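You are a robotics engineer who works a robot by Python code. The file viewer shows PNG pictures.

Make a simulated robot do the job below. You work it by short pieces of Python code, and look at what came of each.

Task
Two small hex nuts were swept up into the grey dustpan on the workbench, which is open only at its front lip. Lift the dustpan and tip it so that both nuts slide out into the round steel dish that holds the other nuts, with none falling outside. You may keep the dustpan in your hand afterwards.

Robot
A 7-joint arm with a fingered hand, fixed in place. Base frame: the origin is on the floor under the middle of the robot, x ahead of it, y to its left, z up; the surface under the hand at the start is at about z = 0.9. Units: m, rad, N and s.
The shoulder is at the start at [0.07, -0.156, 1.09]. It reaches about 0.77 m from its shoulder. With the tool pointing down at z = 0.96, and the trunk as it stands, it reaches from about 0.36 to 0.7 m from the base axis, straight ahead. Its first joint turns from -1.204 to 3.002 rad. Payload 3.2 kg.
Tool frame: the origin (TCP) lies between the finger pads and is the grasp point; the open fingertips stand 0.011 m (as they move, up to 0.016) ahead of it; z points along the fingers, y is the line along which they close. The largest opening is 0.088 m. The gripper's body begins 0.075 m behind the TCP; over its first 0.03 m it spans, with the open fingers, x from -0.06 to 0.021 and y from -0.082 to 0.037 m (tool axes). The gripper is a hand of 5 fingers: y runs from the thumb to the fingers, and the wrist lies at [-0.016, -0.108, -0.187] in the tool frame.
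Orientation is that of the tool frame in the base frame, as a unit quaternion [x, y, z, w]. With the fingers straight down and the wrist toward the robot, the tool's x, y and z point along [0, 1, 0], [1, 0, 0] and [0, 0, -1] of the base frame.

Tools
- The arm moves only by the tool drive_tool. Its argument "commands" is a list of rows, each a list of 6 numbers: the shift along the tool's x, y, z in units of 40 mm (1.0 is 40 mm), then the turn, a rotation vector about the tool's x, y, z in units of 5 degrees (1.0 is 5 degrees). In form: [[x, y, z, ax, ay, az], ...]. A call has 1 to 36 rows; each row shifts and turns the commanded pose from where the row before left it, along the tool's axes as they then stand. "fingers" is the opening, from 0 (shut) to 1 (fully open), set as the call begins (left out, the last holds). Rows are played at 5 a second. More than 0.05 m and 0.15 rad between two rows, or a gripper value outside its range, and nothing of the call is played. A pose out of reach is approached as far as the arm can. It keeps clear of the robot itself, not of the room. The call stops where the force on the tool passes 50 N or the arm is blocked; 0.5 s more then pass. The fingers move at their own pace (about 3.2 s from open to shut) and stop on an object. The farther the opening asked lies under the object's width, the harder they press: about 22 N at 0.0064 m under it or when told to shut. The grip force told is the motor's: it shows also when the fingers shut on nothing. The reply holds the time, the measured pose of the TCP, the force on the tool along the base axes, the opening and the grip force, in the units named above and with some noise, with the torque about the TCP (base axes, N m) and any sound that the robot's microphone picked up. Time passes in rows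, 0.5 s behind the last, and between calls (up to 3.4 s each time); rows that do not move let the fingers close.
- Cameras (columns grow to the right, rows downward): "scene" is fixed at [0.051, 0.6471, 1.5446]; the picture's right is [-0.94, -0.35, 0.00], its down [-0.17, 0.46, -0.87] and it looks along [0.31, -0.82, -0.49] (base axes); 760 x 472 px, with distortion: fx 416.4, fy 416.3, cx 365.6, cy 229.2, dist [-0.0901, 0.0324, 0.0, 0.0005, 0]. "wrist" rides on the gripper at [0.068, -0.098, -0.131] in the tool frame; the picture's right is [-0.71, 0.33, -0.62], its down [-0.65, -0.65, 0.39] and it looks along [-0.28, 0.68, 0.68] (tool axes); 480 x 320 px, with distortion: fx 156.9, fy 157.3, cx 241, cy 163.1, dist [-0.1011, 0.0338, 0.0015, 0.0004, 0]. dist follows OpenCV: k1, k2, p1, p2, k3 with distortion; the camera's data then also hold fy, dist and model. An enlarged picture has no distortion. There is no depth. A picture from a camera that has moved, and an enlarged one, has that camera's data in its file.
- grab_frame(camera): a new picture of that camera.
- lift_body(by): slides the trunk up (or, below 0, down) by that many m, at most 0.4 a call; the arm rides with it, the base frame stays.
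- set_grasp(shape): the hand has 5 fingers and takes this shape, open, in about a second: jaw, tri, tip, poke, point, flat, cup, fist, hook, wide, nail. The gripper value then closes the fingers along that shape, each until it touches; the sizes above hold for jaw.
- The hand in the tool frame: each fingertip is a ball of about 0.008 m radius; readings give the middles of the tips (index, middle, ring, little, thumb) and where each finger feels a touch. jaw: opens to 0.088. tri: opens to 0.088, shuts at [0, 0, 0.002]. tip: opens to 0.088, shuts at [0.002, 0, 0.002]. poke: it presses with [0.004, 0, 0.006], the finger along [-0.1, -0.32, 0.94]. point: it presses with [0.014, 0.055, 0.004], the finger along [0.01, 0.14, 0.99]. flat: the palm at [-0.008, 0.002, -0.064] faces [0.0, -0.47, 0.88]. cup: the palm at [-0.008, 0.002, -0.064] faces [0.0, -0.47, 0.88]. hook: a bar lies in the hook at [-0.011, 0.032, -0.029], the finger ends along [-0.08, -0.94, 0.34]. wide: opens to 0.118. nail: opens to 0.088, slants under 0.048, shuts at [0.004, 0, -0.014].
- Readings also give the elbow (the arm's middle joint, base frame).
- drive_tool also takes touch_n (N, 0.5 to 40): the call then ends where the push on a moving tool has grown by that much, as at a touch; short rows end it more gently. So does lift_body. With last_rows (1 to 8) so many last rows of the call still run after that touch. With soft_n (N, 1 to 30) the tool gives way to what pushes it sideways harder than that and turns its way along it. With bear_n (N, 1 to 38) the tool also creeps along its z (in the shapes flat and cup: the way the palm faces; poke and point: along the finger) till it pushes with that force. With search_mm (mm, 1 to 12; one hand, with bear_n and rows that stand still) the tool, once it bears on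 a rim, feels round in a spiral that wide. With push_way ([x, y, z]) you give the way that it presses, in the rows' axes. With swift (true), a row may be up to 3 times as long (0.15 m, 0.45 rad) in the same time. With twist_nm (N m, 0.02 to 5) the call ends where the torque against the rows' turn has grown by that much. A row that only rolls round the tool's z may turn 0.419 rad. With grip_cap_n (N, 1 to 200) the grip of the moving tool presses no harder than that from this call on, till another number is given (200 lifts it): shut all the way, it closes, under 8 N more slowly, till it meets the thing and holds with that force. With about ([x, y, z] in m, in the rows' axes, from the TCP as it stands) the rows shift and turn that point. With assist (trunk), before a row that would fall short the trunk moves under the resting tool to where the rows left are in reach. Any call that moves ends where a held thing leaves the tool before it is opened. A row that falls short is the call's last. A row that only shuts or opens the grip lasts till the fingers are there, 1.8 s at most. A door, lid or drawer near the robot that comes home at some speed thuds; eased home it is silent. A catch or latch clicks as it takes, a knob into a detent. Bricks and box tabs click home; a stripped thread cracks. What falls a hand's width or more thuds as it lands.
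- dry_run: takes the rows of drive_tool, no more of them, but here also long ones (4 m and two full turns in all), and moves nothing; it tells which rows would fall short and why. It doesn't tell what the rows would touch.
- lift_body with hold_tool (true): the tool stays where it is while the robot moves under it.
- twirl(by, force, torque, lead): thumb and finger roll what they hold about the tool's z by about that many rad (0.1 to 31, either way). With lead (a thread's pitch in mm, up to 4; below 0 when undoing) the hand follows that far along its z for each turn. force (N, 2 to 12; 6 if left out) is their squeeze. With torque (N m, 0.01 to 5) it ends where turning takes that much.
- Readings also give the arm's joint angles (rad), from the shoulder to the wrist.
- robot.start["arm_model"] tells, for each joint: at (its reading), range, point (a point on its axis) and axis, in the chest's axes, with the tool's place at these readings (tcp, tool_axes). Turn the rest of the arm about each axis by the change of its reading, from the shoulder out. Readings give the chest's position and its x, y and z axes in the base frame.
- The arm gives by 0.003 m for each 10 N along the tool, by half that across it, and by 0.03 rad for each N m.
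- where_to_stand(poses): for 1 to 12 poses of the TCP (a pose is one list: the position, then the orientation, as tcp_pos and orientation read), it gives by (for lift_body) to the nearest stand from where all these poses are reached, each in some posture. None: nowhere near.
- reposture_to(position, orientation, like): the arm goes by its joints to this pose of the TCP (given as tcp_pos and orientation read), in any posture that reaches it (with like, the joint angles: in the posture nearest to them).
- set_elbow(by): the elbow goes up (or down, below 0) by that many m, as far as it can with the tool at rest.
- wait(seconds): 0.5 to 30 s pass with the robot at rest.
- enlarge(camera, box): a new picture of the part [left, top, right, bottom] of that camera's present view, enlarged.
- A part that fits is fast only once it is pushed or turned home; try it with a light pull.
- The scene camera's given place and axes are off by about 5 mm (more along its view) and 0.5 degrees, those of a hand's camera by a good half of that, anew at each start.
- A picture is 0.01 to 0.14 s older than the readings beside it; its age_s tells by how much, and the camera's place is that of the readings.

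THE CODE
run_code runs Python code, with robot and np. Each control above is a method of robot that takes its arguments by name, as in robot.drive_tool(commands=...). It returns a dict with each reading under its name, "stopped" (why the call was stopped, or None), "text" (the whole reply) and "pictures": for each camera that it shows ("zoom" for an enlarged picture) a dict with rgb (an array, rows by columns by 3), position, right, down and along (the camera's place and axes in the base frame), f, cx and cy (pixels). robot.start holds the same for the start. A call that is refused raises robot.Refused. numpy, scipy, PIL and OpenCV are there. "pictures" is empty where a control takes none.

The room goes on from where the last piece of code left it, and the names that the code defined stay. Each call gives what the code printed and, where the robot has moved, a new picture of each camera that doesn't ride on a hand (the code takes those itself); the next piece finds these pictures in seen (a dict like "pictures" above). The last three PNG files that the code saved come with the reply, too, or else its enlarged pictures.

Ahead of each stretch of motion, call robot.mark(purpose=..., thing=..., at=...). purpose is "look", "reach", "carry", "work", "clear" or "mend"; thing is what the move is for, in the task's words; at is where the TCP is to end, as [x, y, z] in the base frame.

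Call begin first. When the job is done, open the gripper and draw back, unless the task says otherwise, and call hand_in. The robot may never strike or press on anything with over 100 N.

Request:
begin()

```text
The code runs in /workdir/runs/start0.
time_s: 0.0
tcp_pos: [0.2492, 0.1853, 1.2015]
orientation: [0.707, 0.707, 0.001, -0.001]
wrist_force: [0.7, -0.2, -0.3]
ft_torque: [0.0, 0.03, 0.0]
finger_gap: 0.0878
grip_force: 0.0
shape: jaw
fingertips: [[0.0092, 0.0504, -0.0014], [-0.0092, 0.0521, 0.0033], [-0.0271, 0.051, -0.0012], [-0.0459, 0.0471, -0.0196], [0.0006, -0.0534, 0.0025]]
joint angles: [2.595, -0.045, 1.866, 1.471, 1.936, 1.864, -1.513]
elbow: [0.1911, -0.1155, 1.3048]
trunk travel left (down, up): [-0.715, 0.125]
chest position: [0.001, -0.0005, 1.0905]
chest axes: [[1.0, 0.0004, -0.0001], [-0.0004, 1.0, 0.0001], [0.0001, -0.0001, 1.0]]
at 0 s; pictures: scene
```

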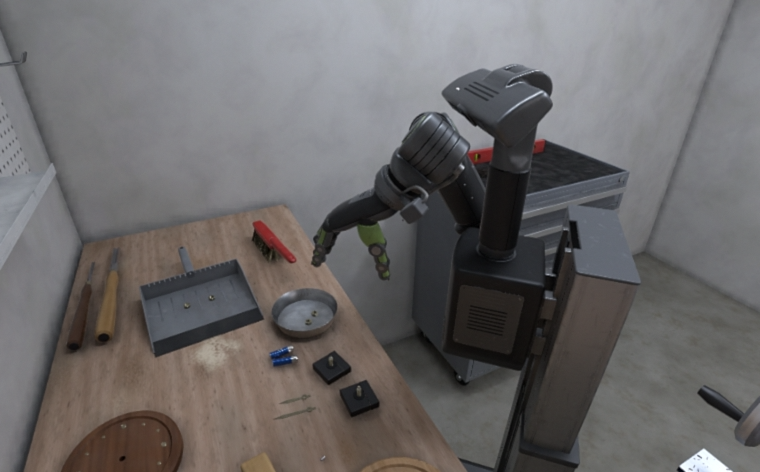

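```python
from PIL import Image
import cv2
print(robot.start.keys())
print(robot.start['arm_model'])
def sv(p,n): Image.fromarray(np.asarray(p['rgb']).astype(np.uint8)).save(n)
z1=robot.enlarge(camera='scene',box=[120,220,360,380]); 
print(z1['text'])
Z1=z1['pictures']['zoom']; print({k:v for k,v in Z1.items() if k!='rgb'}, Z1['rgb'].shape)
sv(Z1,'a.png')
w=robot.grab_frame(camera='wrist'); W0=w['pictures']['wrist']; print({k:v for k,v in W0.items() if k!='rgb'})
sv(W0,'w.png')
S0=robot.start['pictures']['scene'];print({k:v for k,v in S0.items() if k!='rgb'})
```

```text
dict_keys(['stopped', 'text', 'time_s', 'tcp_pos', 'orientation', 'wrist_force', 'ft_torque', 'finger_gap', 'grip_force', 'shape', 'fingertips', 'joint angles', 'elbow', 'trunk travel left (down, up)', 'chest position', 'chest axes', 'pictures', 'arm_model'])
{'at': [2.59478, -0.04538, 1.86558, 1.47079, 1.93557, 1.86349, -1.51285], 'range': [[-1.15192, 2.96706], [-0.40143, 2.56563], [-2.56563, 2.56563], [0.03491, 2.51327], [-2.86234, 2.86234], [-2.00713, 2.00713], [-3.00197, 3.00197]], 'point': [[0.0699, -0.09, 0.0003], [0.0699, -0.1556, 0.0003], [0.1087, -0.1522, 0.0639], [0.1914, -0.1174, 0.2155], [0.1856, -0.0263, 0.2583], [0.1409, 0.1703, 0.2991], [0.174, 0.1703, 0.2552]], 'axis': [[0.0, -1.0, 0.0001], [0.8542, -0.0001, -0.5199], [0.5194, 0.0455, 0.8533], [-0.8105, -0.2902, 0.5088], [-0.2176, 0.9557, 0.1985], [-0.7972, -0.0567, -0.601], [0.6019, 0.001, -0.7985]], 'slides': [False, False, False, False, False, False, False], 'tcp': [0.2487, 0.1867, 0.1124], 'tool_axes': [[0.0004, 1.0, 0.0015], [1.0, -0.0004, 0.0001], [0.0001, 0.0015, -1.0]]}
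2.84 times; it has an f, cx and cy of its own
{'position': array([0.051 , 0.6471, 1.5446]), 'right': array([-0.9367, -0.35  ,  0.    ]), 'down': array([-0.1706,  0.4565, -0.8732]), 'along': array([ 0.3057, -0.818 , -0.4873]), 'f': 1182.8, 'cx': 750.9, 'cy': 26.7, 'age_s': 0.088} (473, 760, 3)
{'position': array([0.15  , 0.2539, 1.3305]), 'right': array([ 0.3325, -0.7073,  0.6238]), 'down': array([-0.6522, -0.6502, -0.3896]), 'along': array([ 0.6812, -0.2774, -0.6775]), 'f': 156.9, 'cx': 241.0, 'cy': 163.1, 'fy': 157.3, 'dist': array([-0.1011,  0.0338,  0.0015,  0.0004,  0.    ]), 'model': 'radial', 'age_s': 0.092}
{'position': array([0.051 , 0.6471, 1.5446]), 'right': array([-0.9367, -0.35  ,  0.    ]), 'down': array([-0.1706,  0.4565, -0.8732]), 'along': array([ 0.3057, -0.818 , -0.4873]), 'f': 416.4, 'cx': 365.6, 'cy': 229.2, 'fy': 416.3, 'dist': array([-0.0901,  0.0324,  0.    ,  0.0005,  0.    ]), 'model': 'radial', 'age_s': 0.088}
at 0 s; pictures: a.png, w.png
```

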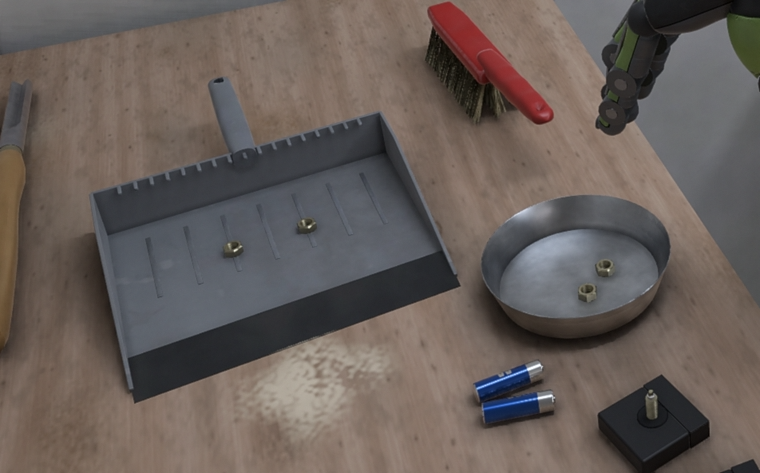

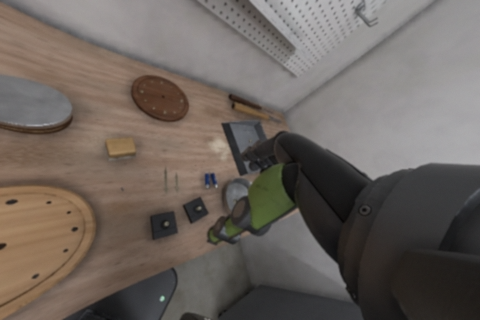

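```python
def ray(P,u,v):
    if 'dist' in P:
        K=np.array([[P['f'],0,P['cx']],[0,P.get('fy',P['f']),P['cy']],[0,0,1]])
        x,y=cv2.undistortPointsIter(np.array([[[u,v]]],float),K,np.array(P['dist'],float),None,None,(3,100,1e-9))[0,0]
    else: x=(u-P['cx'])/P['f']; y=(v-P['cy'])/P['f']
    d=np.array(P['along'])+x*np.array(P['right'])+y*np.array(P['down'])
    return np.array(P['position']),d/np.linalg.norm(d)
def onz(P,u,v,z=0.9):
    o,d=ray(P,u,v); return o+d*(z-o[2])/d[2]
def proj(P,X):
    X=np.atleast_2d(X)-P['position']
    c=np.stack([X@P['right'],X@P['down'],X@P['along']],1)
    K=np.array([[P['f'],0,P['cx']],[0,P.get('fy',P['f']),P['cy']],[0,0,1]])
    return cv2.projectPoints(c,np.zeros(3),np.zeros(3),K,np.array(P.get('dist',np.zeros(5)),float))[0][:,0]
def tri(obs):
    A=np.zeros((3,3));b=np.zeros(3)
    for P,u,v in obs:
        o,d=ray(P,u,v);M=np.eye(3)-np.outer(d,d);A+=M;b+=M@o
    X=np.linalg.solve(A,b)
    return X,[np.round(proj(P,X)[0]-[u,v],1) for P,u,v in obs]
np.set_printoptions(precision=4,suppress=True)
for n,(u,v) in dict(lipL=(134,402),lipR=(459,286),n1=(233,250),n2=(306,227),dishn1=(604,269),dishn2=(587,294),dishc=(578,277)).items(): print(n,onz(Z1,u,v))
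Z2=robot.enlarge(camera='scene',box=[130,235,270,325])['pictures']['zoom'];sv(Z2,'a.png')
Z3=robot.enlarge(camera='scene',box=[240,270,370,350])['pictures']['zoom'];sv(Z3,'b.png')
ZW=robot.enlarge(camera='wrist',box=[180,105,300,205])['pictures']['zoom'];sv(ZW,'c.png');print(ZW['rgb'].shape)
```

```text
lipL [0.6751 0.2334 0.9   ]
lipR [0.5254 0.0473 0.9   ]
n1 [0.7267 0.0752 0.9   ]
n2 [0.6895 0.029  0.9   ]
dishn1 [ 0.4255 -0.0119  0.9   ]
dishn2 [0.4247 0.0197 0.9   ]
dishc [0.4409 0.0043 0.9   ]
(320, 480, 3)
at 0 s; pictures: a.png, b.png, c.png
```

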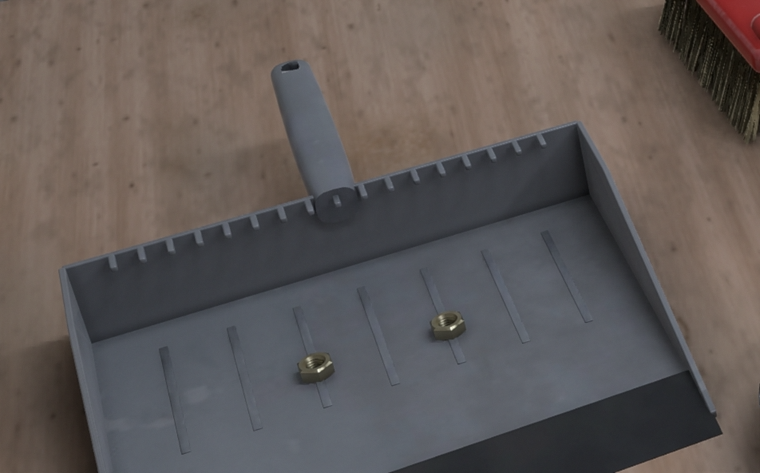

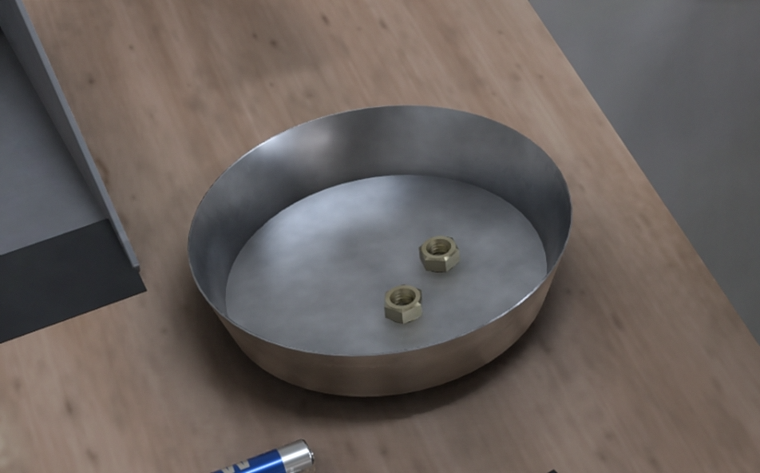

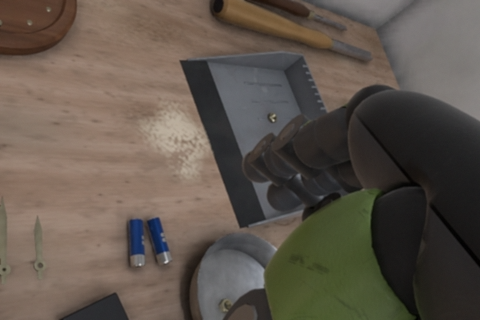

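```python
print('lipL',tri([(Z1,134,402),(ZW,180,60)]))
print('lipR',tri([(Z1,459,286),(ZW,241,228)]))
print('n1',tri([(Z1,233,248),(ZW,272,118)]))
print('backtopL',tri([(Z1,91,194),(ZW,302,54)]))
print('backbotL',tri([(Z1,108,235),(ZW,286,68)]))
print('batt1',tri([(Z1,554,401),(ZW,137,266)]))
print('batt2',tri([(Z1,542,369),(ZW,165,263)]))
for n,(u,v) in dict(bbL=(92,342),bbR=(588,194),rib0a=(164,348),rib0b=(184,452),rib3a=(361,286),rib3b=(395,384),rib6a=(546,231),rib6b=(589,322)).items(): print(n,onz(Z2,u,v,0.903))
for z in (0.94,0.95,0.96,0.97):
  print(z,[onz(Z2,u,v,z) for u,v in [(61,268),(580,122),(336,204),(289,66)]])
```

```text
lipL (array([0.6613, 0.2425, 0.9142]), [array([0.1, 0. ]), array([ 0.1, -0. ])])
lipR (array([0.5128, 0.0631, 0.9167]), [array([0.1, 0.1]), array([ 0.2, -0.1])])
n1 (array([0.7026, 0.095 , 0.923 ]), [array([0.6, 1.4]), array([ 0.8, -0.4])])
backtopL (array([0.817 , 0.1155, 0.9619]), [array([0.3, 0.9]), array([ 0.5, -0.2])])
backbotL (array([0.8123, 0.116 , 0.925 ]), [array([-0.6, -2.4]), array([-1.1,  0.6])])
batt1 (array([0.3821, 0.1481, 0.9257]), [array([-0.7, -0.7]), array([-0.4,  0.5])])
batt2 (array([0.4033, 0.1261, 0.927 ]), [array([-0.3, -0.4]), array([-0.2,  0.2])])
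bbL [0.8369 0.0991 0.903 ]
bbR [ 0.6897 -0.0851  0.903 ]
rib0a [0.8016 0.0906 0.903 ]
rib0b [0.7384 0.1433 0.903 ]
rib3a [0.7472 0.0197 0.903 ]
rib3b [0.682  0.0734 0.903 ]
rib6a [ 0.6901 -0.0501  0.903 ]
rib6b [0.6254 0.004  0.903 ]
0.94 [array([0.8482, 0.094 , 0.94  ]), array([ 0.6957, -0.0958,  0.94  ]), array([0.7635, 0.0075, 0.94  ]), array([ 0.8773, -0.087 ,  0.94  ])]
0.95 [array([0.835 , 0.1032, 0.95  ]), array([ 0.6851, -0.0835,  0.95  ]), array([0.7517, 0.0181, 0.95  ]), array([ 0.8636, -0.0749,  0.95  ])]
0.96 [array([0.8219, 0.1123, 0.96  ]), array([ 0.6744, -0.0713,  0.96  ]), array([0.7399, 0.0286, 0.96  ]), array([ 0.8499, -0.0627,  0.96  ])]
0.97 [array([0.8087, 0.1215, 0.97  ]), array([ 0.6637, -0.059 ,  0.97  ]), array([0.7281, 0.0392, 0.97  ]), array([ 0.8363, -0.0506,  0.97  ])]
at 0 s; pictures: none, as the robot has not moved
```

```python
from scipy.spatial.transform import Rotation as Rot
from scipy.optimize import least_squares
AM=robot.start['arm_model']
q0=np.array(AM['at']);QR=np.array(AM['range']);PT=np.array(AM['point']);AX=np.array(AM['axis']);AX/=np.linalg.norm(AX,axis=1)[:,None]
T0p=np.array(AM['tcp']);T0R=Rot.from_matrix(np.array(AM['tool_axes']).T).as_matrix()
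def fk(q,cz=1.0905,full=False):
    R=np.eye(3);t=np.zeros(3);pts=[]
    for i in range(7):
        pts.append(R@PT[i]+t)
        Ri=Rot.from_rotvec(AX[i]*(q[i]-q0[i])).as_matrix()
        t=R@(PT[i]-Ri@PT[i])+t;R=R@Ri
    c=np.array([0.001,-0.0005,cz])
    if full: return R@T0p+t+c,R@T0R,np.array(pts)+c
    return R@T0p+t+c,R@T0R
print(fk(q0,full=True))
for e in (0.035,0.1,0.2,0.3,0.4,0.5,0.7):
    q=q0.copy();q[3]=e;p=fk(q,full=True)[2];print(e,np.linalg.norm(p[5]-p[1]))
ZH=robot.enlarge(camera='scene',box=[295,170,445,290])['pictures']['zoom'];sv(ZH,'a.png')
ZB=robot.enlarge(camera='scene',box=[160,238,220,285])['pictures']['zoom'];sv(ZB,'b.png')
for z in (0.907,0.915,0.922): print(z,np.linalg.norm(onz(Z1,483,414,z)-onz(Z1,554,401,z)))
```

```text
(array([0.2497, 0.1862, 1.2029]), array([[ 0.0004,  1.    ,  0.0001],
       [ 1.    , -0.0004,  0.0015],
       [ 0.0015,  0.0001, -1.    ]]), array([[ 0.0709, -0.0905,  1.0908],
       [ 0.0709, -0.1561,  1.0908],
       [ 0.1097, -0.1527,  1.1544],
       [ 0.1924, -0.1179,  1.306 ],
       [ 0.1866, -0.0268,  1.3488],
       [ 0.1419,  0.1698,  1.3896],
       [ 0.175 ,  0.1698,  1.3457]]))
0.035 0.5519011432719956
0.1 0.5531296531707011
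0.2 0.5538894749790902
0.3 0.5532779124717938
0.4 0.5512965376331862
0.5 0.5479504447962102
0.7 0.5372020354887337
0.907 0.04922249871200065
0.915 0.04860490148851263
0.922 0.048064503917960535
at 0 s; pictures: a.png, b.png
```

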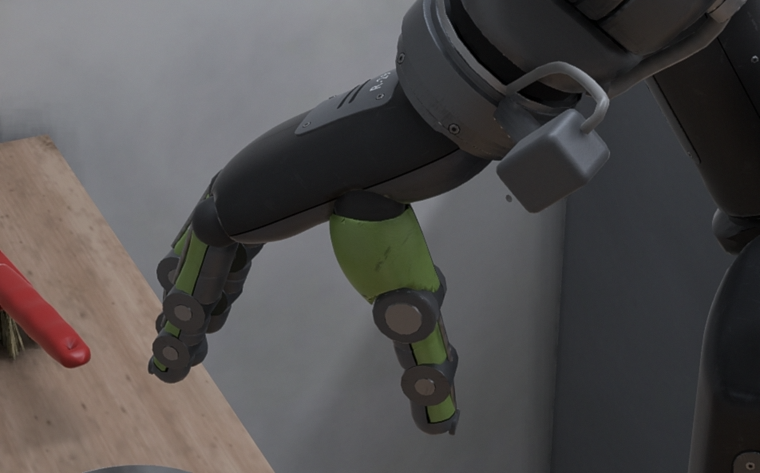

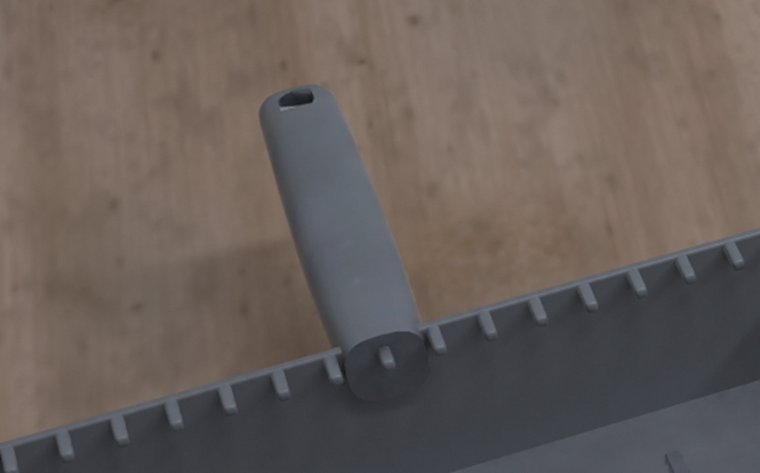

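```python
Z4=robot.enlarge(camera='scene',box=[210,335,430,472])['pictures']['zoom'];sv(Z4,'a.png')
ZW2=robot.enlarge(camera='wrist',box=[90,130,260,245])['pictures']['zoom']
Image.fromarray(ZW2['rgb']).resize((960,640),Image.BICUBIC).save('b.png')
```

```text
at 0 s; pictures: a.png, b.png
```

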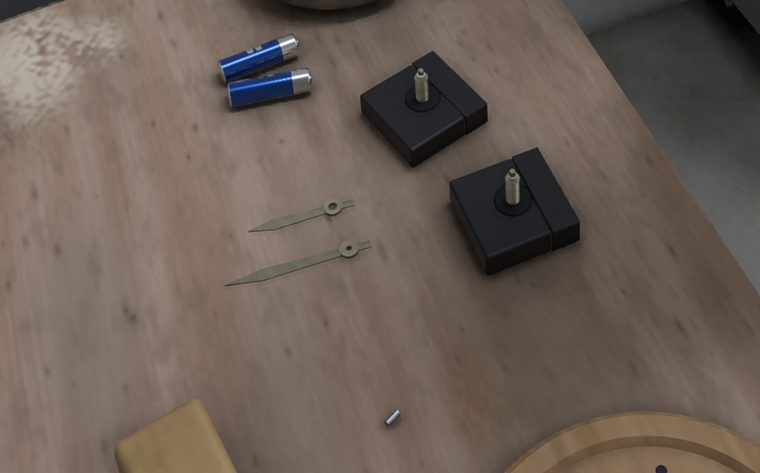

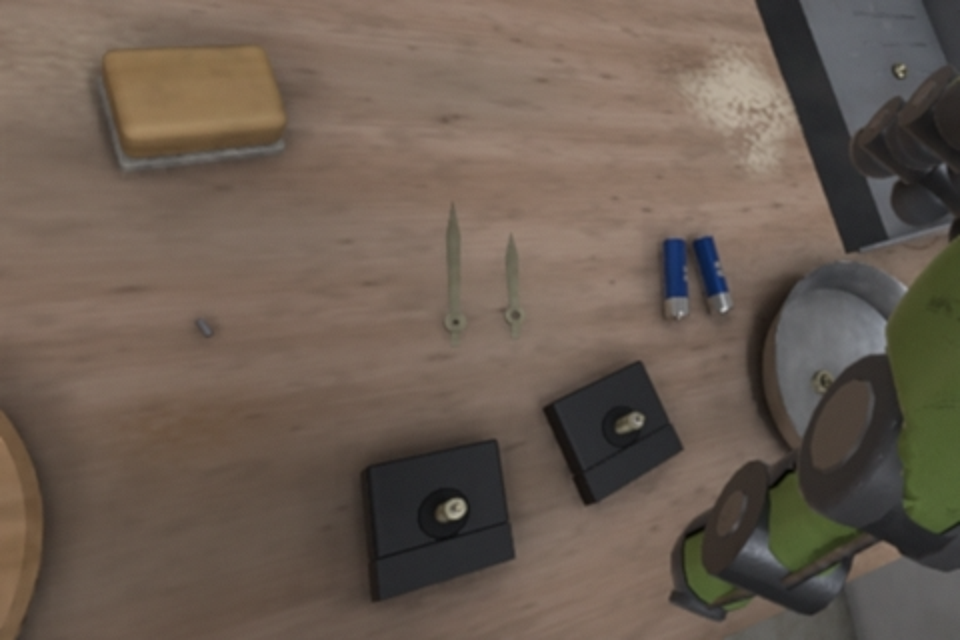

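```python
h2=lambda u,v:((u+.5)/2-.5,(v+.5)/2-.5)
cor=[((Z4,333,206),(ZW2,*h2(514,314)),0.001),((Z4,349,248),(ZW2,*h2(455,322)),0.001),((Z4,248,231.5),(ZW2,*h2(511,232)),0.001),((Z4,224,285),(ZW2,*h2(452,201)),0.001),((Z4,392,417),(ZW2,*h2(204,327)),0.002),((Z1,134,402),(ZW,180,60),0.001),((Z1,459,286),(ZW,241,228),0.001),((Z1,587,292),(ZW2,*h2(822,381)),0.007)]
for a,b,h in cor: print(tri([a,b]))
def adj(P,d):
    Q=dict(P);R=Rot.from_rotvec(d[3:6]).as_matrix()
    Q['position']=P['position']+d[:3]
    for k in('right','down','along'):Q[k]=R@P[k]
    return Q
def res(x):
    r=list(x[:3]/0.004)+list(x[3:6]/0.006)+list(x[6:9]/0.0025)+list(x[9:12]/0.004)
    for i,(a,b,h) in enumerate(cor):
        X=np.r_[x[13+2*i:15+2*i],x[12]+h]
        r+=list((proj(adj(a[0],x[:6]),X)[0]-a[1:])/1.0)+list((proj(adj(b[0],x[6:12]),X)[0]-b[1:])/0.6)
    return np.array(r)
x0=np.r_[np.zeros(12),0.91,np.concatenate([tri([a,b])[0][:2] for a,b,h in cor])]
s=least_squares(res,x0);print(s.x[:13],s.cost,np.sqrt(np.diag(np.linalg.inv(s.jac.T@s.jac)))[12]);print(s.x[13:].reshape(-1,2))
dS=s.x[:6].copy();dW=s.x[6:12].copy();ZT=s.x[12]
A=lambda P:adj(P,dS)
LL=onz(A(Z1),134,402,ZT+.001);LR=onz(A(Z1),459,286,ZT+.001)
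lat=(LL-LR)/np.linalg.norm(LL-LR);hb=np.array([lat[1],-lat[0],0]);LC=(LL+LR)/2;print(LL,LR,np.linalg.norm(LL-LR),lat,hb)
pc=lambda X:np.array([(X-LC)@hb,(X-LC)@lat,X[2]-ZT])
for n,(u,v) in dict(bbL=(92,342),bbR=(588,194),rib0a=(164,348),rib0b=(184,452),rib3a=(361,286),rib3b=(395,384),rib6a=(546,231),rib6b=(589,322)).items(): print(n,pc(onz(A(Z2),u,v,ZT+.003)))
for z in (0.04,0.045,0.05,0.06,0.07,0.08):
  print(z,[pc(onz(A(Z2),u,v,ZT+z)) for u,v in [(61,268),(580,122),(336,204),(289,66)]])
print([pc(onz(A(Z2),u,v,ZT+.007)) for u,v in [(316,367),(448,325)]])
```

```text
(array([0.3298, 0.2188, 0.9203]), [array([-1. , -0.7]), array([-0.4,  0.5])])
(array([0.3102, 0.238 , 0.9181]), [array([-1. , -0.7]), array([-0.4,  0.5])])
(array([0.3669, 0.2465, 0.9159]), [array([-0.5, -0.5]), array([-0.2,  0.3])])
(array([0.3616, 0.2787, 0.9149]), [array([0.2, 0. ]), array([ 0.1, -0.1])])
(array([0.2497, 0.3119, 0.9158]), [array([-1.9, -0.9]), array([-0.9,  1. ])])
(array([0.6613, 0.2425, 0.9142]), [array([0.1, 0. ]), array([ 0.1, -0. ])])
(array([0.5128, 0.0631, 0.9167]), [array([0.1, 0.1]), array([ 0.2, -0.1])])
(array([0.4066, 0.0496, 0.9326]), [array([0.2, 0.1]), array([ 0.2, -0.1])])
[-0.0007  0.0013 -0.003   0.0041 -0.0053 -0.0003  0.0003 -0.0005  0.0012
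  0.0011  0.0014 -0.      0.9063] 6.474517610590477 0.005972942465110684
[[0.3359 0.2169]
 [0.3151 0.2373]
 [0.3719 0.2466]
 [0.3661 0.2796]
 [0.2525 0.3134]
 [0.6694 0.2425]
 [0.5206 0.0594]
 [0.4185 0.0389]]
[0.6692 0.2426 0.9073] [0.5203 0.0605 0.9073] 0.23525406652402941 [0.6333 0.7739 0.    ] [ 0.7739 -0.6333  0.    ]
bbL [0.2093 0.1162 0.003 ]
bbR [ 0.2096 -0.1164  0.003 ]
rib0a [0.1872 0.0876 0.003 ]
rib0b [0.1058 0.0884 0.003 ]
rib3a [ 0.1892 -0.0006  0.003 ]
rib3b [ 0.1055 -0.0003  0.003 ]
rib6a [ 0.1883 -0.0895  0.003 ]
rib6b [ 0.1049 -0.0886  0.003 ]
0.04 [array([0.2204, 0.1192, 0.04  ]), array([ 0.22 , -0.121,  0.04 ]), array([0.2085, 0.    , 0.04  ]), array([ 0.3548, -0.0011,  0.04  ])]
0.045 [array([0.2124, 0.1185, 0.045 ]), array([ 0.212 , -0.1196,  0.045 ]), array([0.2005, 0.0003, 0.045 ]), array([ 0.3456, -0.0008,  0.045 ])]
0.05 [array([0.2044, 0.1178, 0.05  ]), array([ 0.2039, -0.1183,  0.05  ]), array([0.1926, 0.0007, 0.05  ]), array([ 0.3365, -0.0004,  0.05  ])]
0.06 [array([0.1883, 0.1165, 0.06  ]), array([ 0.1879, -0.1156,  0.06  ]), array([0.1767, 0.0013, 0.06  ]), array([0.3182, 0.0003, 0.06  ])]
0.07 [array([0.1722, 0.1151, 0.07  ]), array([ 0.1718, -0.1129,  0.07  ]), array([0.1609, 0.002 , 0.07  ]), array([0.2998, 0.0009, 0.07  ])]
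0.08 [array([0.1562, 0.1138, 0.08  ]), array([ 0.1558, -0.1102,  0.08  ]), array([0.145 , 0.0027, 0.08  ]), array([0.2815, 0.0016, 0.08  ])]
[array([0.131 , 0.0288, 0.007 ]), array([ 0.1313, -0.03  ,  0.007 ])]
at 0 s; pictures: none, as the robot has not moved
```

```python
UP=np.array([0,0,1.])
pw=lambda s,l,z:np.r_[(LC+s*hb+l*lat)[:2],ZT+z]
def gR(al,ga,ps=0,be=10):
    R0=np.stack([-hb,lat,-UP],1)
    Ra=Rot.from_rotvec(-lat*np.radians(al)).as_matrix()
    h3=np.cos(np.radians(be))*hb+np.sin(np.radians(be))*UP
    Rg=Rot.from_rotvec(h3*np.radians(ga)).as_matrix()
    return Rot.from_rotvec(-UP*np.radians(ps)).as_matrix()@Rg@Ra@R0
G=pw(0.25,0,0.044);print(G);print(gR(40,20))
WR=np.array([-0.016,-0.108,-0.187]);CAM=np.array([0.068,-0.098,-0.131])
for al in (25,30,35,40,45):
  for ga in (10,20,30):
    for ps in (0,8):
      R=gR(al,ga,ps);w=G+R@WR
      d=np.linalg.norm(w[:2]-[0.0709,-0.1561])
      t=robot.where_to_stand(poses=[list(G)+list(Rot.from_matrix(R).as_quat())])['text'] if d<0.56 else ''
      print(al,ga,ps,round(d,3),round(w[2],3),pc(G+R@CAM),t[:140].replace('\n',' '))
```

```text
[ 0.7882 -0.0067  0.9503]
[[-0.4886  0.5491  0.678 ]
 [ 0.6208  0.7649 -0.1721]
 [-0.6131  0.3368 -0.7146]]
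25 10 0 0.588 1.105 [ 0.1363 -0.1154  0.1156] 
25 10 8 0.583 1.105 [ 0.1213 -0.0985  0.1156] 
25 20 0 0.572 1.079 [ 0.14   -0.1293  0.0945] 
25 20 8 0.564 1.079 [ 0.123  -0.1128  0.0945] 
25 30 0 0.562 1.049 [ 0.1441 -0.1393  0.0714] 
25 30 8 0.55 1.049 [ 0.1257 -0.1232  0.0714] by: None
30 10 0 0.578 1.099 [ 0.1288 -0.1138  0.1052] 
30 10 8 0.576 1.099 [ 0.1142 -0.0959  0.1052] 
30 20 0 0.563 1.073 [ 0.1325 -0.1262  0.0845] 
30 20 8 0.556 1.073 [ 0.1161 -0.1087  0.0845] by: None
30 30 0 0.552 1.043 [ 0.1364 -0.1348  0.062 ] by: None
30 30 8 0.542 1.043 [ 0.1188 -0.1177  0.062 ] by: None
35 10 0 0.57 1.092 [ 0.1224 -0.1121  0.0942] 
35 10 8 0.569 1.092 [ 0.108  -0.0933  0.0942] 
35 20 0 0.554 1.066 [ 0.1259 -0.1229  0.074 ] by: None
35 20 8 0.55 1.066 [ 0.11   -0.1044  0.074 ] by: None
35 30 0 0.543 1.036 [ 0.1298 -0.1299  0.0522] by: None
35 30 8 0.536 1.036 [ 0.1129 -0.1119  0.0522] by: None
40 10 0 0.562 1.083 [ 0.1169 -0.1103  0.0827] 
40 10 8 0.563 1.083 [ 0.1028 -0.0907  0.0827] 
40 20 0 0.546 1.057 [ 0.1204 -0.1193  0.0629] by: None
40 20 8 0.545 1.057 [ 0.105  -0.1001  0.0629] by: None
40 30 0 0.536 1.028 [ 0.1241 -0.1246  0.0419] by: None
40 30 8 0.531 1.028 [ 0.1079 -0.1059  0.0419] by: None
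45 10 0 0.554 1.073 [ 0.1124 -0.1084  0.0708] by: None
45 10 8 0.558 1.073 [ 0.0987 -0.0882  0.0708] by: None
45 20 0 0.54 1.048 [ 0.1158 -0.1155  0.0515] by: None
45 20 8 0.54 1.048 [ 0.1011 -0.0957  0.0515] by: None
45 30 0 0.53 1.019 [ 0.1194 -0.119   0.0313] by: None
45 30 8 0.527 1.019 [ 0.1041 -0.0997  0.0313] by: None
at 0 s; pictures: scene
```

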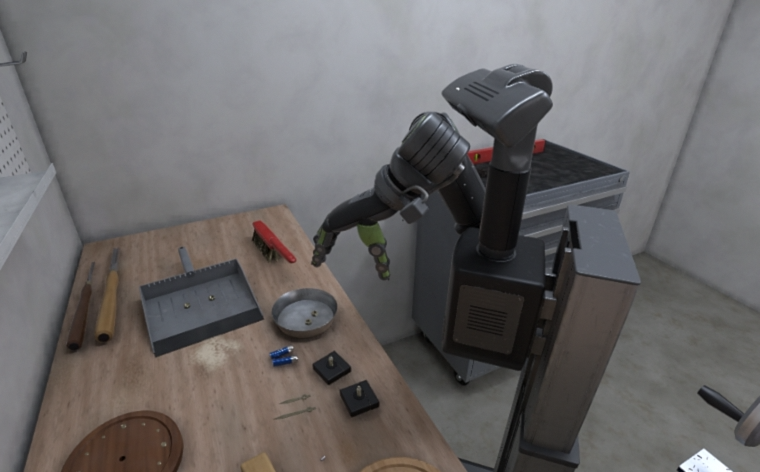

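```python
def rows_from(poses,p,R):
    rows=[]
    for p2,R2 in poses:
        rows.append([float(x) for x in np.r_[R.T@(p2-p)/0.04,Rot.from_matrix(R.T@R2).as_rotvec()/np.radians(5)]]);p,R=p2,R2
    return rows
def line(p,R,p2,R2,n,ease=False):
    rv=Rot.from_matrix(R.T@R2).as_rotvec();out=[]
    for i in range(1,n+1):
        t=i/n
        if ease:t=t*t*(3-2*t)
        out.append((p+(p2-p)*t,R@Rot.from_rotvec(rv*t).as_matrix()))
    return out
cp=np.array(robot.start['tcp_pos']);cR=Rot.from_quat(robot.start['orientation']).as_matrix()
R=gR(40,20)
for back in (0,0.01,0.02,0.03,0.04,0.06,0.08):
    g=G-back*np.array([0.98,0.2,0]);w=g+R@WR
    d=robot.dry_run(commands=rows_from(line(cp,cR,g,R,20),cp,cR))
    print(back,np.linalg.norm(w[:2]-[0.0709,-0.1561]).round(3),robot.where_to_stand(poses=[list(g)+list(Rot.from_matrix(R).as_quat())])['text'],'|',d['text'])
```

```text
0 0.546 by: None | would fall short: row 20 (row 20: joint 7 at its end (1 is at the shoulder); short by 0.025 m and 0.052 rad; another posture of the arm reaches the last pose; with assist the robot looks for a place from which the rows are in reach)
fingertips at the last pose, as now bent (base frame): [[0.81, 0.038, 0.963], [0.823, 0.027, 0.972], [0.829, 0.016, 0.986], [0.822, 0.005, 1.009], [0.76, -0.047, 0.932]]
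0.01 0.536 by: None | would fall short: row 20 (row 20: joint 7 at its end (1 is at the shoulder); short by 0.011 m and 0.017 rad; another posture of the arm reaches the last pose; with assist the robot looks for a place from which the rows are in reach)
fingertips at the last pose, as now bent (base frame): [[0.8, 0.036, 0.963], [0.813, 0.025, 0.972], [0.819, 0.014, 0.986], [0.813, 0.003, 1.009], [0.75, -0.049, 0.932]]
0.02 0.526 by: None | every row is in reach
fingertips at the last pose, as now bent (base frame): [[0.791, 0.034, 0.963], [0.804, 0.023, 0.972], [0.809, 0.012, 0.986], [0.803, 0.001, 1.009], [0.74, -0.051, 0.931]]
0.03 0.516 by: 0.0 | every row is in reach
fingertips at the last pose, as now bent (base frame): [[0.781, 0.032, 0.963], [0.794, 0.021, 0.972], [0.799, 0.01, 0.986], [0.793, -0.001, 1.009], [0.731, -0.053, 0.931]]
0.04 0.506 by: 0.0 | every row is in reach
fingertips at the last pose, as now bent (base frame): [[0.771, 0.03, 0.963], [0.784, 0.019, 0.972], [0.789, 0.008, 0.986], [0.783, -0.003, 1.009], [0.721, -0.055, 0.931]]
0.06 0.486 by: 0.0 | every row is in reach
fingertips at the last pose, as now bent (base frame): [[0.751, 0.026, 0.963], [0.764, 0.015, 0.972], [0.77, 0.004, 0.986], [0.764, -0.007, 1.009], [0.701, -0.059, 0.932]]
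0.08 0.466 by: 0.0 | every row is in reach
fingertips at the last pose, as now bent (base frame): [[0.732, 0.022, 0.963], [0.745, 0.011, 0.972], [0.75, 0.0, 0.986], [0.744, -0.011, 1.009], [0.681, -0.063, 0.931]]
at 0 s; pictures: scene
```

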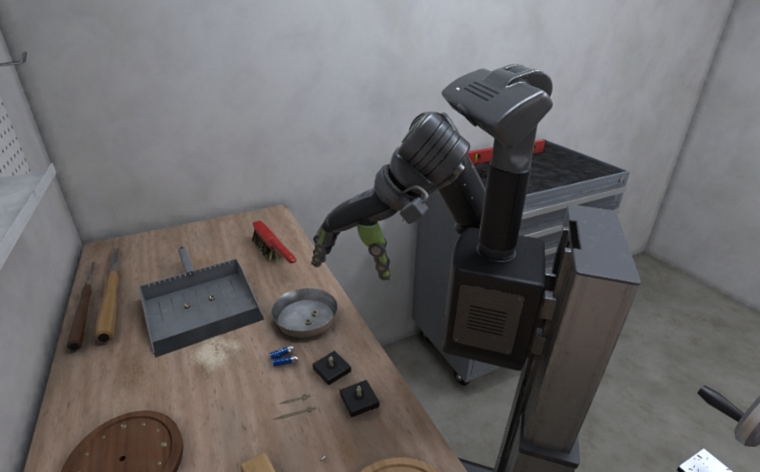

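```python
def swivel(q):
    P=fk(q,full=True)[2];a=P[5]-P[1];a/=np.linalg.norm(a)
    # use elbow axis for the arm plane
    R=np.eye(3)
    for i in range(3):R=R@Rot.from_rotvec(AX[i]*(q[i]-q0[i])).as_matrix()
    e=np.cross(a,R@AX[3]);u=UP-a*a[2];u/=np.linalg.norm(u);r=np.cross(a,u)
    return np.arctan2(e@r,e@u)
print('sw0',np.degrees(swivel(q0)))
def ik(p,R,qi,sw=None,cz=1.0905,w=0.001):
    def f(q):
        p1,R1=fk(q,cz);r=[*(p1-p)*5,*Rot.from_matrix(R.T@R1).as_rotvec(),*(w*(q-qi))]
        if sw is not None:r.append(0.05*((swivel(q)-sw+np.pi)%(2*np.pi)-np.pi))
        return r
    s=least_squares(f,np.clip(qi,QR[:,0]+1e-3,QR[:,1]-1e-3),bounds=(QR[:,0],QR[:,1]),max_nfev=60)
    return s.x,np.linalg.norm(s.fun[:6])
rng=np.random.default_rng(0)
def sols(p,R,sws,n=8,cz=1.0905):
  for sw in sws:
    found=[]
    for k in range(n):
        q,e=ik(p,R,rng.uniform(QR[:,0],QR[:,1]),np.radians(sw),cz)
        if e<3e-3 and abs((np.degrees(swivel(q))-sw+180)%360-180)<5 and not any(np.abs(q-f).max()<0.3 for f in found):
            found.append(q);print(sw,q.round(2),fk(q,cz,True)[2][3].round(3))
sols(G,gR(40,20),[0,45,90,135,180])
# dish rim fit
rim=[(188,245),(205,193),(250,152),(320,118),(410,105),(490,119),(548,158),(572,210),(556,268),(505,316),(430,346),(350,356),(275,345),(215,308)]
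bot=[(226,297),(240,252),(290,205),(350,181),(410,175),(480,188),(528,222),(547,265)]
def circ(P,pts,z):
    X=np.array([onz(P,u,v,z) for u,v in pts])[:,:2]
    s=least_squares(lambda c:np.linalg.norm(X-c[:2],axis=1)-c[2],[*X.mean(0),0.07]);return s.x,np.abs(s.fun).max()
print('bot',circ(A(Z3),bot,ZT+.002))
for z in (.025,.03,.035):print(z,circ(A(Z3),rim,ZT+z))
```

```text
sw0 43.10104969443364
0 [ 1.79 -0.16  0.04  0.51  1.09 -0.2  -1.87] [ 0.316 -0.116  1.117]
0 [ 1.79 -0.16  0.03  0.5  -2.05  0.2   1.27] [ 0.316 -0.116  1.117]
45 [ 1.71  0.03  0.79  0.51 -0.64 -0.16 -0.89] [ 0.32  -0.144  1.105]
45 [1.71 0.03 0.79 0.5  2.49 0.16 2.26] [ 0.32  -0.144  1.105]
90 [1.51 0.11 1.56 0.5  1.45 0.32 2.54] [ 0.321 -0.156  1.076]
90 [ 1.51  0.11  1.56  0.5  -1.69 -0.32 -0.6 ] [ 0.321 -0.156  1.076]
135 [1.32 0.04 2.33 0.5  0.85 0.48 2.36] [ 0.317 -0.145  1.047]
135 [ 1.32  0.04  2.33  0.5  -2.29 -0.48 -0.79] [ 0.317 -0.145  1.047]
bot (array([0.4343, 0.0213, 0.0622]), np.float64(0.0004510986999236022))
0.025 (array([0.4367, 0.0171, 0.0741]), np.float64(0.0008145902157692675))
0.03 (array([0.4335, 0.0223, 0.0735]), np.float64(0.0008079165102717611))
0.035 (array([0.4304, 0.0274, 0.0729]), np.float64(0.0008012428048824738))
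at 0 s; pictures: none, as the robot has not moved
```

```python
DC=np.array([0.434,0.0215,ZT])
print('table corners',[onz(A(S0),u,v,ZT) for u,v in[(83,243),(287,204),(466,470),(24,470)]])
print('shelf',tri([(A(S0),53,165),(W0,296,50)]))
print('brush',[onz(A(Z1),u,v,ZT+.05) for u,v in[(440,8),(543,113)]])
def pour_pose(Gp,GR,lipw,yaw,tilt,roll=0):
    M=Rot.from_rotvec(UP*np.radians(yaw)).as_matrix()@Rot.from_rotvec(-lat*np.radians(tilt)).as_matrix()@Rot.from_rotvec(hb*np.radians(roll)).as_matrix()
    return lipw+M@(Gp-LC),M@GR
GR=gR(38,21,3)
for sw in (30,60,90):
  qg,e=ik(G,GR,np.array([1.71,0.03,0.79,0.51,-0.64,-0.16,-0.89]),np.radians(sw));print('SW',sw,qg,e)
  pre=G+0.08*UP-0.035*hb-0.005*lat
  qp,e=ik(pre,GR,qg,np.radians(sw));print('pre',qp,e)
  for yaw in (0,20):
    hy=Rot.from_rotvec(UP*np.radians(yaw)).apply(hb)
    lipw=DC+0.025*hy+0.04*UP
    way=[(G+0.06*UP-[0.01,0,0],GR),pour_pose(G,GR,lipw,yaw,0),pour_pose(G,GR,lipw,yaw,20),pour_pose(G,GR,lipw,yaw,40)]
    q=qg;p,R=G,GR
    for p2,R2 in way:
        for pp,RR in line(p,R,p2,R2,6):q,e=ik(pp,RR,q,np.radians(sw))
        p,R=p2,R2;print(yaw,p.round(3),q.round(2),round(e,4),fk(q,full=True)[2][[3,5]].round(2).tolist())
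```

```text
table corners [array([ 1.2395, -0.0352,  0.9063]), array([ 0.7744, -0.4881,  0.9063]), array([0.0351, 0.2539, 0.9063]), array([0.6882, 0.5074, 0.9063])]
shelf (array([0.802 , 0.2239, 1.2785]), [array([ 0.8, 13.3]), array([ 7.1, -3.4])])
brush [array([ 0.7386, -0.2557,  0.9563]), array([ 0.539 , -0.1169,  0.9563])]
SW 30 [ 1.7523 -0.0281  0.5381  0.5083 -0.2172 -0.1295 -1.0212] 6.3530064563097e-06
pre [ 2.0762  0.0494  0.5766  0.8846 -1.0853 -0.1487 -0.1094] 2.4916680104519346e-05
0 [ 0.778 -0.007  1.01 ] [ 1.95  0.03  0.56  0.7  -0.53 -0.16 -0.69] 0.0 [[0.31, -0.15, 1.16], [0.6, -0.06, 1.12]]
0 [ 0.647 -0.153  0.989] [ 2.54  0.5   0.19  1.74 -0.76  0.25 -0.6 ] 0.0 [[0.22, -0.27, 1.26], [0.47, -0.21, 1.1]]
0 [ 0.624 -0.134  1.072] [ 2.78  0.48  0.2   1.97 -0.21  0.45 -1.34] 0.0 [[0.18, -0.27, 1.29], [0.42, -0.17, 1.14]]
0 [ 0.58  -0.098  1.14 ] [ 2.95  0.48  0.29  2.2  -0.02  0.71 -1.75] 0.0 [[0.14, -0.26, 1.31], [0.37, -0.13, 1.16]]
20 [ 0.778 -0.007  1.01 ] [ 1.95  0.03  0.56  0.7  -0.53 -0.16 -0.69] 0.0 [[0.31, -0.15, 1.16], [0.6, -0.06, 1.12]]
20 [ 0.694 -0.069  0.989] [ 2.24  0.38  0.37  1.29  1.13 -0.4  -2.59] 0.0 [[0.27, -0.24, 1.22], [0.55, -0.18, 1.1]]
20 [ 0.665 -0.06   1.072] [ 2.53  0.42  0.32  1.63 -1.24  0.39 -0.43] 0.0 [[0.23, -0.25, 1.26], [0.49, -0.16, 1.14]]
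20 [ 0.612 -0.041  1.14 ] [ 2.78  0.45  0.3   1.96 -0.75  0.58 -1.14] 0.0 [[0.18, -0.26, 1.29], [0.42, -0.14, 1.16]]
SW 60 [ 1.6509  0.0719  1.0435  0.5076 -1.241  -0.2107 -0.5001] 1.3654246825286935e-05
pre [ 1.8967  0.2153  1.0665  0.8843 -1.7084 -0.3475  0.0321] 7.080274910959646e-06
0 [ 0.778 -0.007  1.01 ] [ 1.81  0.16  1.06  0.7  -1.42 -0.29 -0.29] 0.0 [[0.32, -0.17, 1.14], [0.6, -0.06, 1.12]]
0 [ 0.647 -0.153  0.989] [ 2.32  0.9   0.64  1.74 -2.51 -0.21  0.75] 0.0 [[0.21, -0.34, 1.19], [0.47, -0.21, 1.1]]
0 [ 0.624 -0.134  1.072] [ 2.54  0.92  0.6   1.97 -2.86 -0.46  0.88] 0.0 [[0.18, -0.34, 1.21], [0.42, -0.17, 1.14]]
0 [ 0.58  -0.098  1.14 ] [ 2.03  1.15  1.33  2.19 -2.86 -0.8   0.27] 0.016 [[0.19, -0.37, 1.14], [0.37, -0.13, 1.16]]
20 [ 0.778 -0.007  1.01 ] [ 1.81  0.16  1.06  0.7  -1.42 -0.29 -0.29] 0.0 [[0.32, -0.17, 1.14], [0.6, -0.06, 1.12]]
20 [ 0.694 -0.069  0.989] [ 2.01  0.66  0.89  1.29 -0.07 -0.25 -1.8 ] 0.0 [[0.27, -0.29, 1.16], [0.55, -0.18, 1.1]]
20 [ 0.665 -0.06   1.072] [ 2.26  0.77  0.81  1.63 -0.81  0.06 -1.27] 0.0001 [[0.23, -0.31, 1.2], [0.49, -0.16, 1.14]]
20 [ 0.612 -0.041  1.14 ] [ 2.5   0.86  0.72  1.96 -0.42  0.35 -1.89] 0.0 [[0.19, -0.33, 1.22], [0.42, -0.14, 1.16]]
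SW 90 [ 1.5131  0.1095  1.5601  0.5071 -1.777  -0.3279 -0.4734] 1.4275228294154338e-05
pre [ 1.6539  0.2736  1.5908  0.8841 -2.0615 -0.539  -0.1126] 3.33451412120682e-06
0 [ 0.778 -0.007  1.01 ] [ 1.62  0.21  1.58  0.7  -1.89 -0.45 -0.32] 0.0 [[0.32, -0.18, 1.1], [0.6, -0.06, 1.12]]
0 [ 0.647 -0.153  0.989] [ 1.59  1.11  1.57  1.74 -2.18 -0.49 -0.  ] 0.0 [[0.21, -0.37, 1.09], [0.47, -0.21, 1.1]]
0 [ 0.624 -0.134  1.072] [ 1.72  1.16  1.56  1.97 -2.59 -0.63  0.17] 0.0 [[0.2, -0.37, 1.11], [0.42, -0.17, 1.14]]
0 [ 0.58  -0.098  1.14 ] [ 1.55  1.15  1.83  2.2  -2.86 -0.85  0.07] 0.0053 [[0.2, -0.37, 1.09], [0.37, -0.13, 1.16]]
20 [ 0.778 -0.007  1.01 ] [ 1.62  0.21  1.58  0.7  -1.89 -0.45 -0.32] 0.0 [[0.32, -0.18, 1.1], [0.6, -0.06, 1.12]]
20 [ 0.694 -0.069  0.989] [ 1.58  0.77  1.57  1.29 -1.19 -0.42 -1.09] 0.0 [[0.27, -0.31, 1.09], [0.55, -0.18, 1.1]]
20 [ 0.665 -0.06   1.072] [ 1.69  0.93  1.57  1.63 -1.88 -0.29 -0.59] 0.0 [[0.24, -0.34, 1.11], [0.49, -0.16, 1.14]]
20 [ 0.612 -0.041  1.14 ] [ 1.74  1.06  1.59  1.96 -2.74 -0.34  0.03] 0.0 [[0.21, -0.36, 1.12], [0.42, -0.14, 1.16]]
at 0 s; pictures: none, as the robot has not moved
```

```python
def ik5(p,R,qi,q5,cz=1.0905):
    def f(q):
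        p1,R1=fk(q,cz);return [*(p1-p)*5,*Rot.from_matrix(R.T@R1).as_rotvec(),*(0.001*(q-qi)),0.05*(q[4]-q5)]
    s=least_squares(f,qi,bounds=(QR[:,0],QR[:,1]));return s.x,np.linalg.norm(s.fun[:6])
pre=G+0.07*UP-0.035*hb-0.008*lat
qi=np.array([2.0,0,0.4,0.88,0,-0.1,-1.2])
for q5 in (-0.4,0,0.4):
    qp,e=ik5(pre,GR,qi,q5);qg,e2=ik5(G,GR,qp,q5);print(qp,e,qg,e2)
qp,e=ik5(pre,GR,qi,0.0)
for t in np.linspace(0,1,11):
    p,R,P=fk(q0+(qp-q0)*t,full=True);print(round(t,1),p.round(3),np.degrees(Rot.from_matrix(R.T@GR).magnitude()).round(),P[3].round(2),P[5].round(2))
def wcam(p,R):
    Q=dict(W0);R0=Rot.from_quat(robot.start['orientation']).as_matrix();M=R@R0.T
    Q['position']=p+M@(W0['position']-np.array(robot.start['tcp_pos']))
    for k in('right','down','along'):Q[k]=M@W0[k]
    return Q
print(proj(wcam(pre,GR),[pw(.21,0,.04),pw(.25,0,.045),pw(.32,0,.055),pw(.21,.118,.046),pw(.21,-.118,.046),pw(.131,.03,0),pw(.131,-.03,0)]))
print(onz(A(S0),462,380,0),onz(A(S0),470,165,0.95),onz(A(S0),628,172,0.95))
```

```text
[ 2.1224 -0.0335  0.3779  0.9186 -0.3996 -0.0581 -0.5994] 2.4608831557714886e-06 [ 1.7418 -0.0118  0.6054  0.5082 -0.4    -0.1344 -0.9058] 5.578592794670911e-06
[ 2.1309 -0.0563  0.3343  0.9187  0.0001 -0.0539 -0.9536] 1.1384504090086086e-06 [ 1.7629 -0.0473  0.4618  0.5084 -0.     -0.1275 -1.1618] 3.5912007392532983e-06
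[ 2.1384 -0.0796  0.2909  0.9188  0.3998 -0.058  -1.3078] 2.948371406847021e-07 [ 1.7787 -0.0855  0.3187  0.5084  0.4    -0.1343 -1.4179] 2.941194316821101e-06
0.0 [0.25  0.186 1.203] 61.0 [ 0.19 -0.12  1.31] [0.14 0.17 1.39]
0.1 [0.34  0.211 1.206] 66.0 [ 0.21 -0.12  1.3 ] [0.21 0.18 1.37]
0.2 [0.43  0.218 1.212] 70.0 [ 0.22 -0.12  1.29] [0.27 0.18 1.35]
0.3 [0.512 0.21  1.22 ] 70.0 [ 0.23 -0.12  1.28] [0.33 0.17 1.32]
0.4 [0.581 0.194 1.225] 69.0 [ 0.24 -0.12  1.27] [0.38 0.15 1.29]
0.5 [0.637 0.176 1.222] 64.0 [ 0.25 -0.12  1.26] [0.43 0.13 1.26]
0.6 [0.679 0.157 1.209] 56.0 [ 0.26 -0.12  1.25] [0.47 0.1  1.23]
0.7 [0.711 0.137 1.18 ] 45.0 [ 0.27 -0.12  1.23] [0.51 0.07 1.2 ]
0.8 [0.734 0.11  1.135] 32.0 [ 0.28 -0.13  1.22] [0.54 0.03 1.17]
0.9 [0.75  0.069 1.079] 17.0 [ 0.29 -0.13  1.21] [ 0.56 -0.01  1.15]
1.0 [0.756 0.009 1.02 ] 0.0 [ 0.29 -0.13  1.2 ] [ 0.58 -0.05  1.13]
[[179.8183 189.2814]
 [195.3784 208.2946]
 [216.2345 232.1681]
 [202.0441 137.6486]
 [137.7208 330.8701]
 [125.2187 123.6843]
 [ 82.7622 157.5524]]
[ 0.101  -0.7364  0.    ] [ 0.2122 -0.9775  0.95  ] [-0.3963 -1.1289  0.95  ]
at 0 s; pictures: none, as the robot has not moved
```

```python
ZS=robot.enlarge(camera='scene',box=[0,30,240,290])['pictures']['zoom'];sv(ZS,'a.png')
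ZW3=robot.enlarge(camera='wrist',box=[170,0,400,153])['pictures']['zoom'];sv(ZW3,'b.png')
lipw=DC+0.025*hb+0.04*UP
tail=[(G,GR),(G+0.07*UP-[0.01,0,0],GR),pour_pose(G,GR,lipw+0.02*UP,0,10),pour_pose(G,GR,lipw,0,35)]
def chain(way,p,R,n):
    o=[]
    for (p2,R2),k in zip(way,n):o+=line(p,R,p2,R2,k);p,R=p2,R2
    return o
for name,mid in dict(straight=line(cp,cR,pre,GR,2)[0],early=(cp+(pre-cp)*.6+0.03*UP,GR),right=(cp+(pre-cp)*.65+[0,-.04,.03],GR),late=(cp+(pre-cp)*.8+0.03*UP,GR)).items():
    d=robot.dry_run(commands=rows_from(chain([mid,(pre,GR)]+tail,cp,cR,[8,8,4,3,6,5]),cp,cR));print(name,d['text'].split('\n')[0])
print(d.keys())
```

```text
straight would fall short: row 16, 18, 19, 20, 21, 22, 23 (row 16: joint 7 at its end (1 is at the shoulder); short by 0.004 m and 0.0 rad; another posture of the arm reaches the last pose; with assist the robot looks for a place from which the rows are in reach)
early would fall short: row 17, 19, 20, 21, 22, 23 (row 17: joint 7 at its end (1 is at the shoulder); short by 0.021 m and 0.0 rad; another posture of the arm reaches the last pose; with assist the robot looks for a place from which the rows are in reach)
right would fall short: row 17, 19, 20, 21, 22, 23 (row 17: joint 7 at its end (1 is at the shoulder); short by 0.021 m and 0.0 rad; another posture of the arm reaches the last pose; with assist the robot looks for a place from which the rows are in reach)
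late would fall short: row 17, 18, 19, 20, 21, 22, 23 (row 17: joint 7 at its end (1 is at the shoulder); short by 0.01 m and 0.0 rad; another posture of the arm reaches the last pose; with assist the robot looks for a place from which the rows are in reach)
dict_keys(['stopped', 'text', 'would fall short', 'fingertips at the last pose, as now bent (base frame)', 'pictures'])
at 0 s; pictures: scene, a.png, b.png
```

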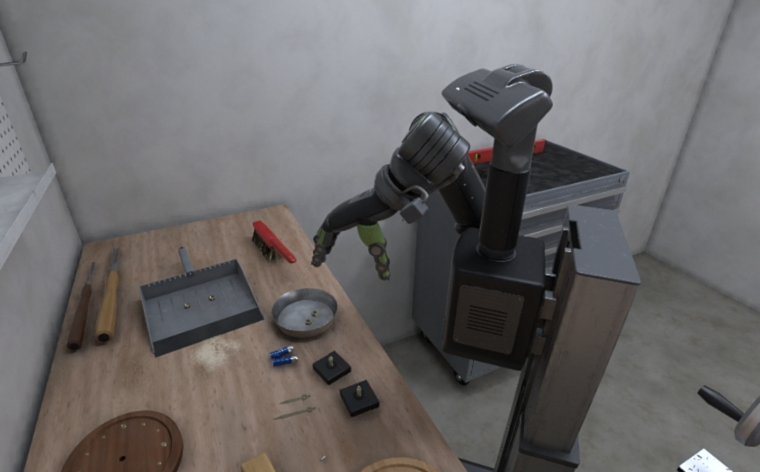

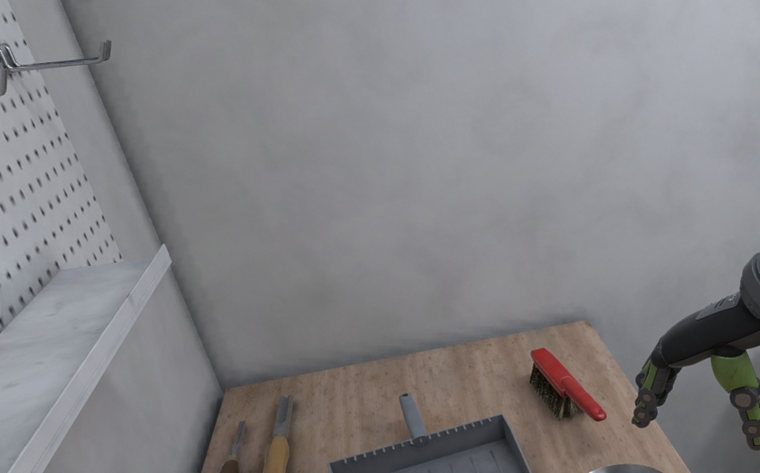

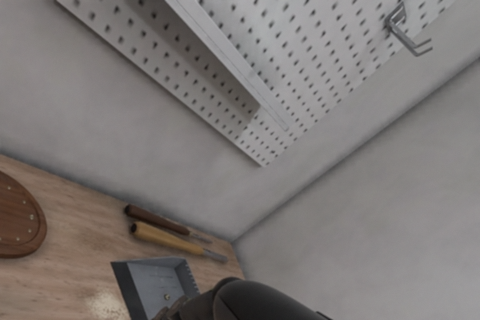

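```python
sh,r=tri([(A(ZS),164,244),(adj(ZW3,dW),290,126)]);print(sh,r)
sh2=onz(A(ZS),0,468,sh[2]);print(sh2)
dsh=(sh2-sh)/np.linalg.norm(sh2-sh);nsh=np.array([dsh[1],-dsh[0],0]);print(nsh)
hand=np.array([[.024,.062,.011],[-.061,.062,.011],[.024,-.061,.011],[-.061,.04,-.075],[.024,.04,-.075],CAM])
for q5 in (0,0.3):
  qp,e=ik5(pre,GR,qi,q5)
  for t in np.linspace(0.3,1,8):
    p,R=fk(q0+(qp-q0)*t);H=p+hand@R.T
    print(q5,round(t,1),(-(H-sh)@nsh).min().round(3),H[:,2].max().round(2))
```

```text
[0.8915 0.1675 1.2726] [array([-0.2,  4. ]), array([ 2.6, -0.9])]
[0.5948 0.4763 1.2726]
[0.7212 0.6927 0.    ]
0 0.3 0.194 1.31
0 0.4 0.159 1.31
0 0.5 0.133 1.31
0 0.6 0.114 1.29
0 0.7 0.1 1.26
0 0.8 0.096 1.23
0 0.9 0.108 1.18
0 1.0 0.143 1.12
0.3 0.3 0.196 1.3
0.3 0.4 0.159 1.29
0.3 0.5 0.132 1.28
0.3 0.6 0.114 1.26
0.3 0.7 0.103 1.24
0.3 0.8 0.1 1.21
0.3 0.9 0.112 1.17
0.3 1.0 0.143 1.12
at 0 s; pictures: none, as the robot has not moved
```

```python
qp,e=ik5(pre,GR,qi,0.05)
robot.mark(purpose='reach',thing='grey dustpan',at=[float(x) for x in G])
r=robot.reposture_to(position=[float(x) for x in pre],orientation=[float(x) for x in Rot.from_matrix(GR).as_quat()],like=[float(x) for x in qp])
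print(r['text'])
W1=robot.grab_frame(camera='wrist')['pictures']['wrist']
def sv2(p,n): Image.fromarray(p['rgb']).resize((960,640),Image.BICUBIC).save(n)
sv2(W1,'a.png')
W1z=robot.enlarge(camera='wrist',box=[110,130,290,250])['pictures']['zoom'];sv2(W1z,'b.png')
S1z=robot.enlarge(camera='scene',box=[120,180,360,370])['pictures']['zoom'];sv(S1z,'c.png')
```

```text
time_s: 3.5
tcp_pos: [0.7559, 0.0098, 1.0193]
orientation: [0.363, 0.856, 0.054, 0.366]
wrist_force: [-0.2, -0.5, 0.1]
ft_torque: [0.01, -0.03, 0.0]
finger_gap: 0.0879
grip_force: 0.0
shape: jaw
fingertips: [[0.0092, 0.0504, -0.0014], [-0.0092, 0.0521, 0.0033], [-0.0271, 0.051, -0.0012], [-0.0445, 0.0471, -0.0203], [0.0006, -0.0534, 0.0025]]
joint angles: [2.136, -0.065, 0.319, 0.92, 0.127, -0.049, -1.066]
elbow: [0.2925, -0.1302, 1.2004]
trunk travel left (down, up): [-0.715, 0.125]
chest position: [0.001, -0.0013, 1.0895]
chest axes: [[1.0, 0.0, -0.0012], [0.0, 1.0, 0.0005], [0.0012, -0.0005, 1.0]]
at 3 s; pictures: scene, a.png, b.png, c.png
```

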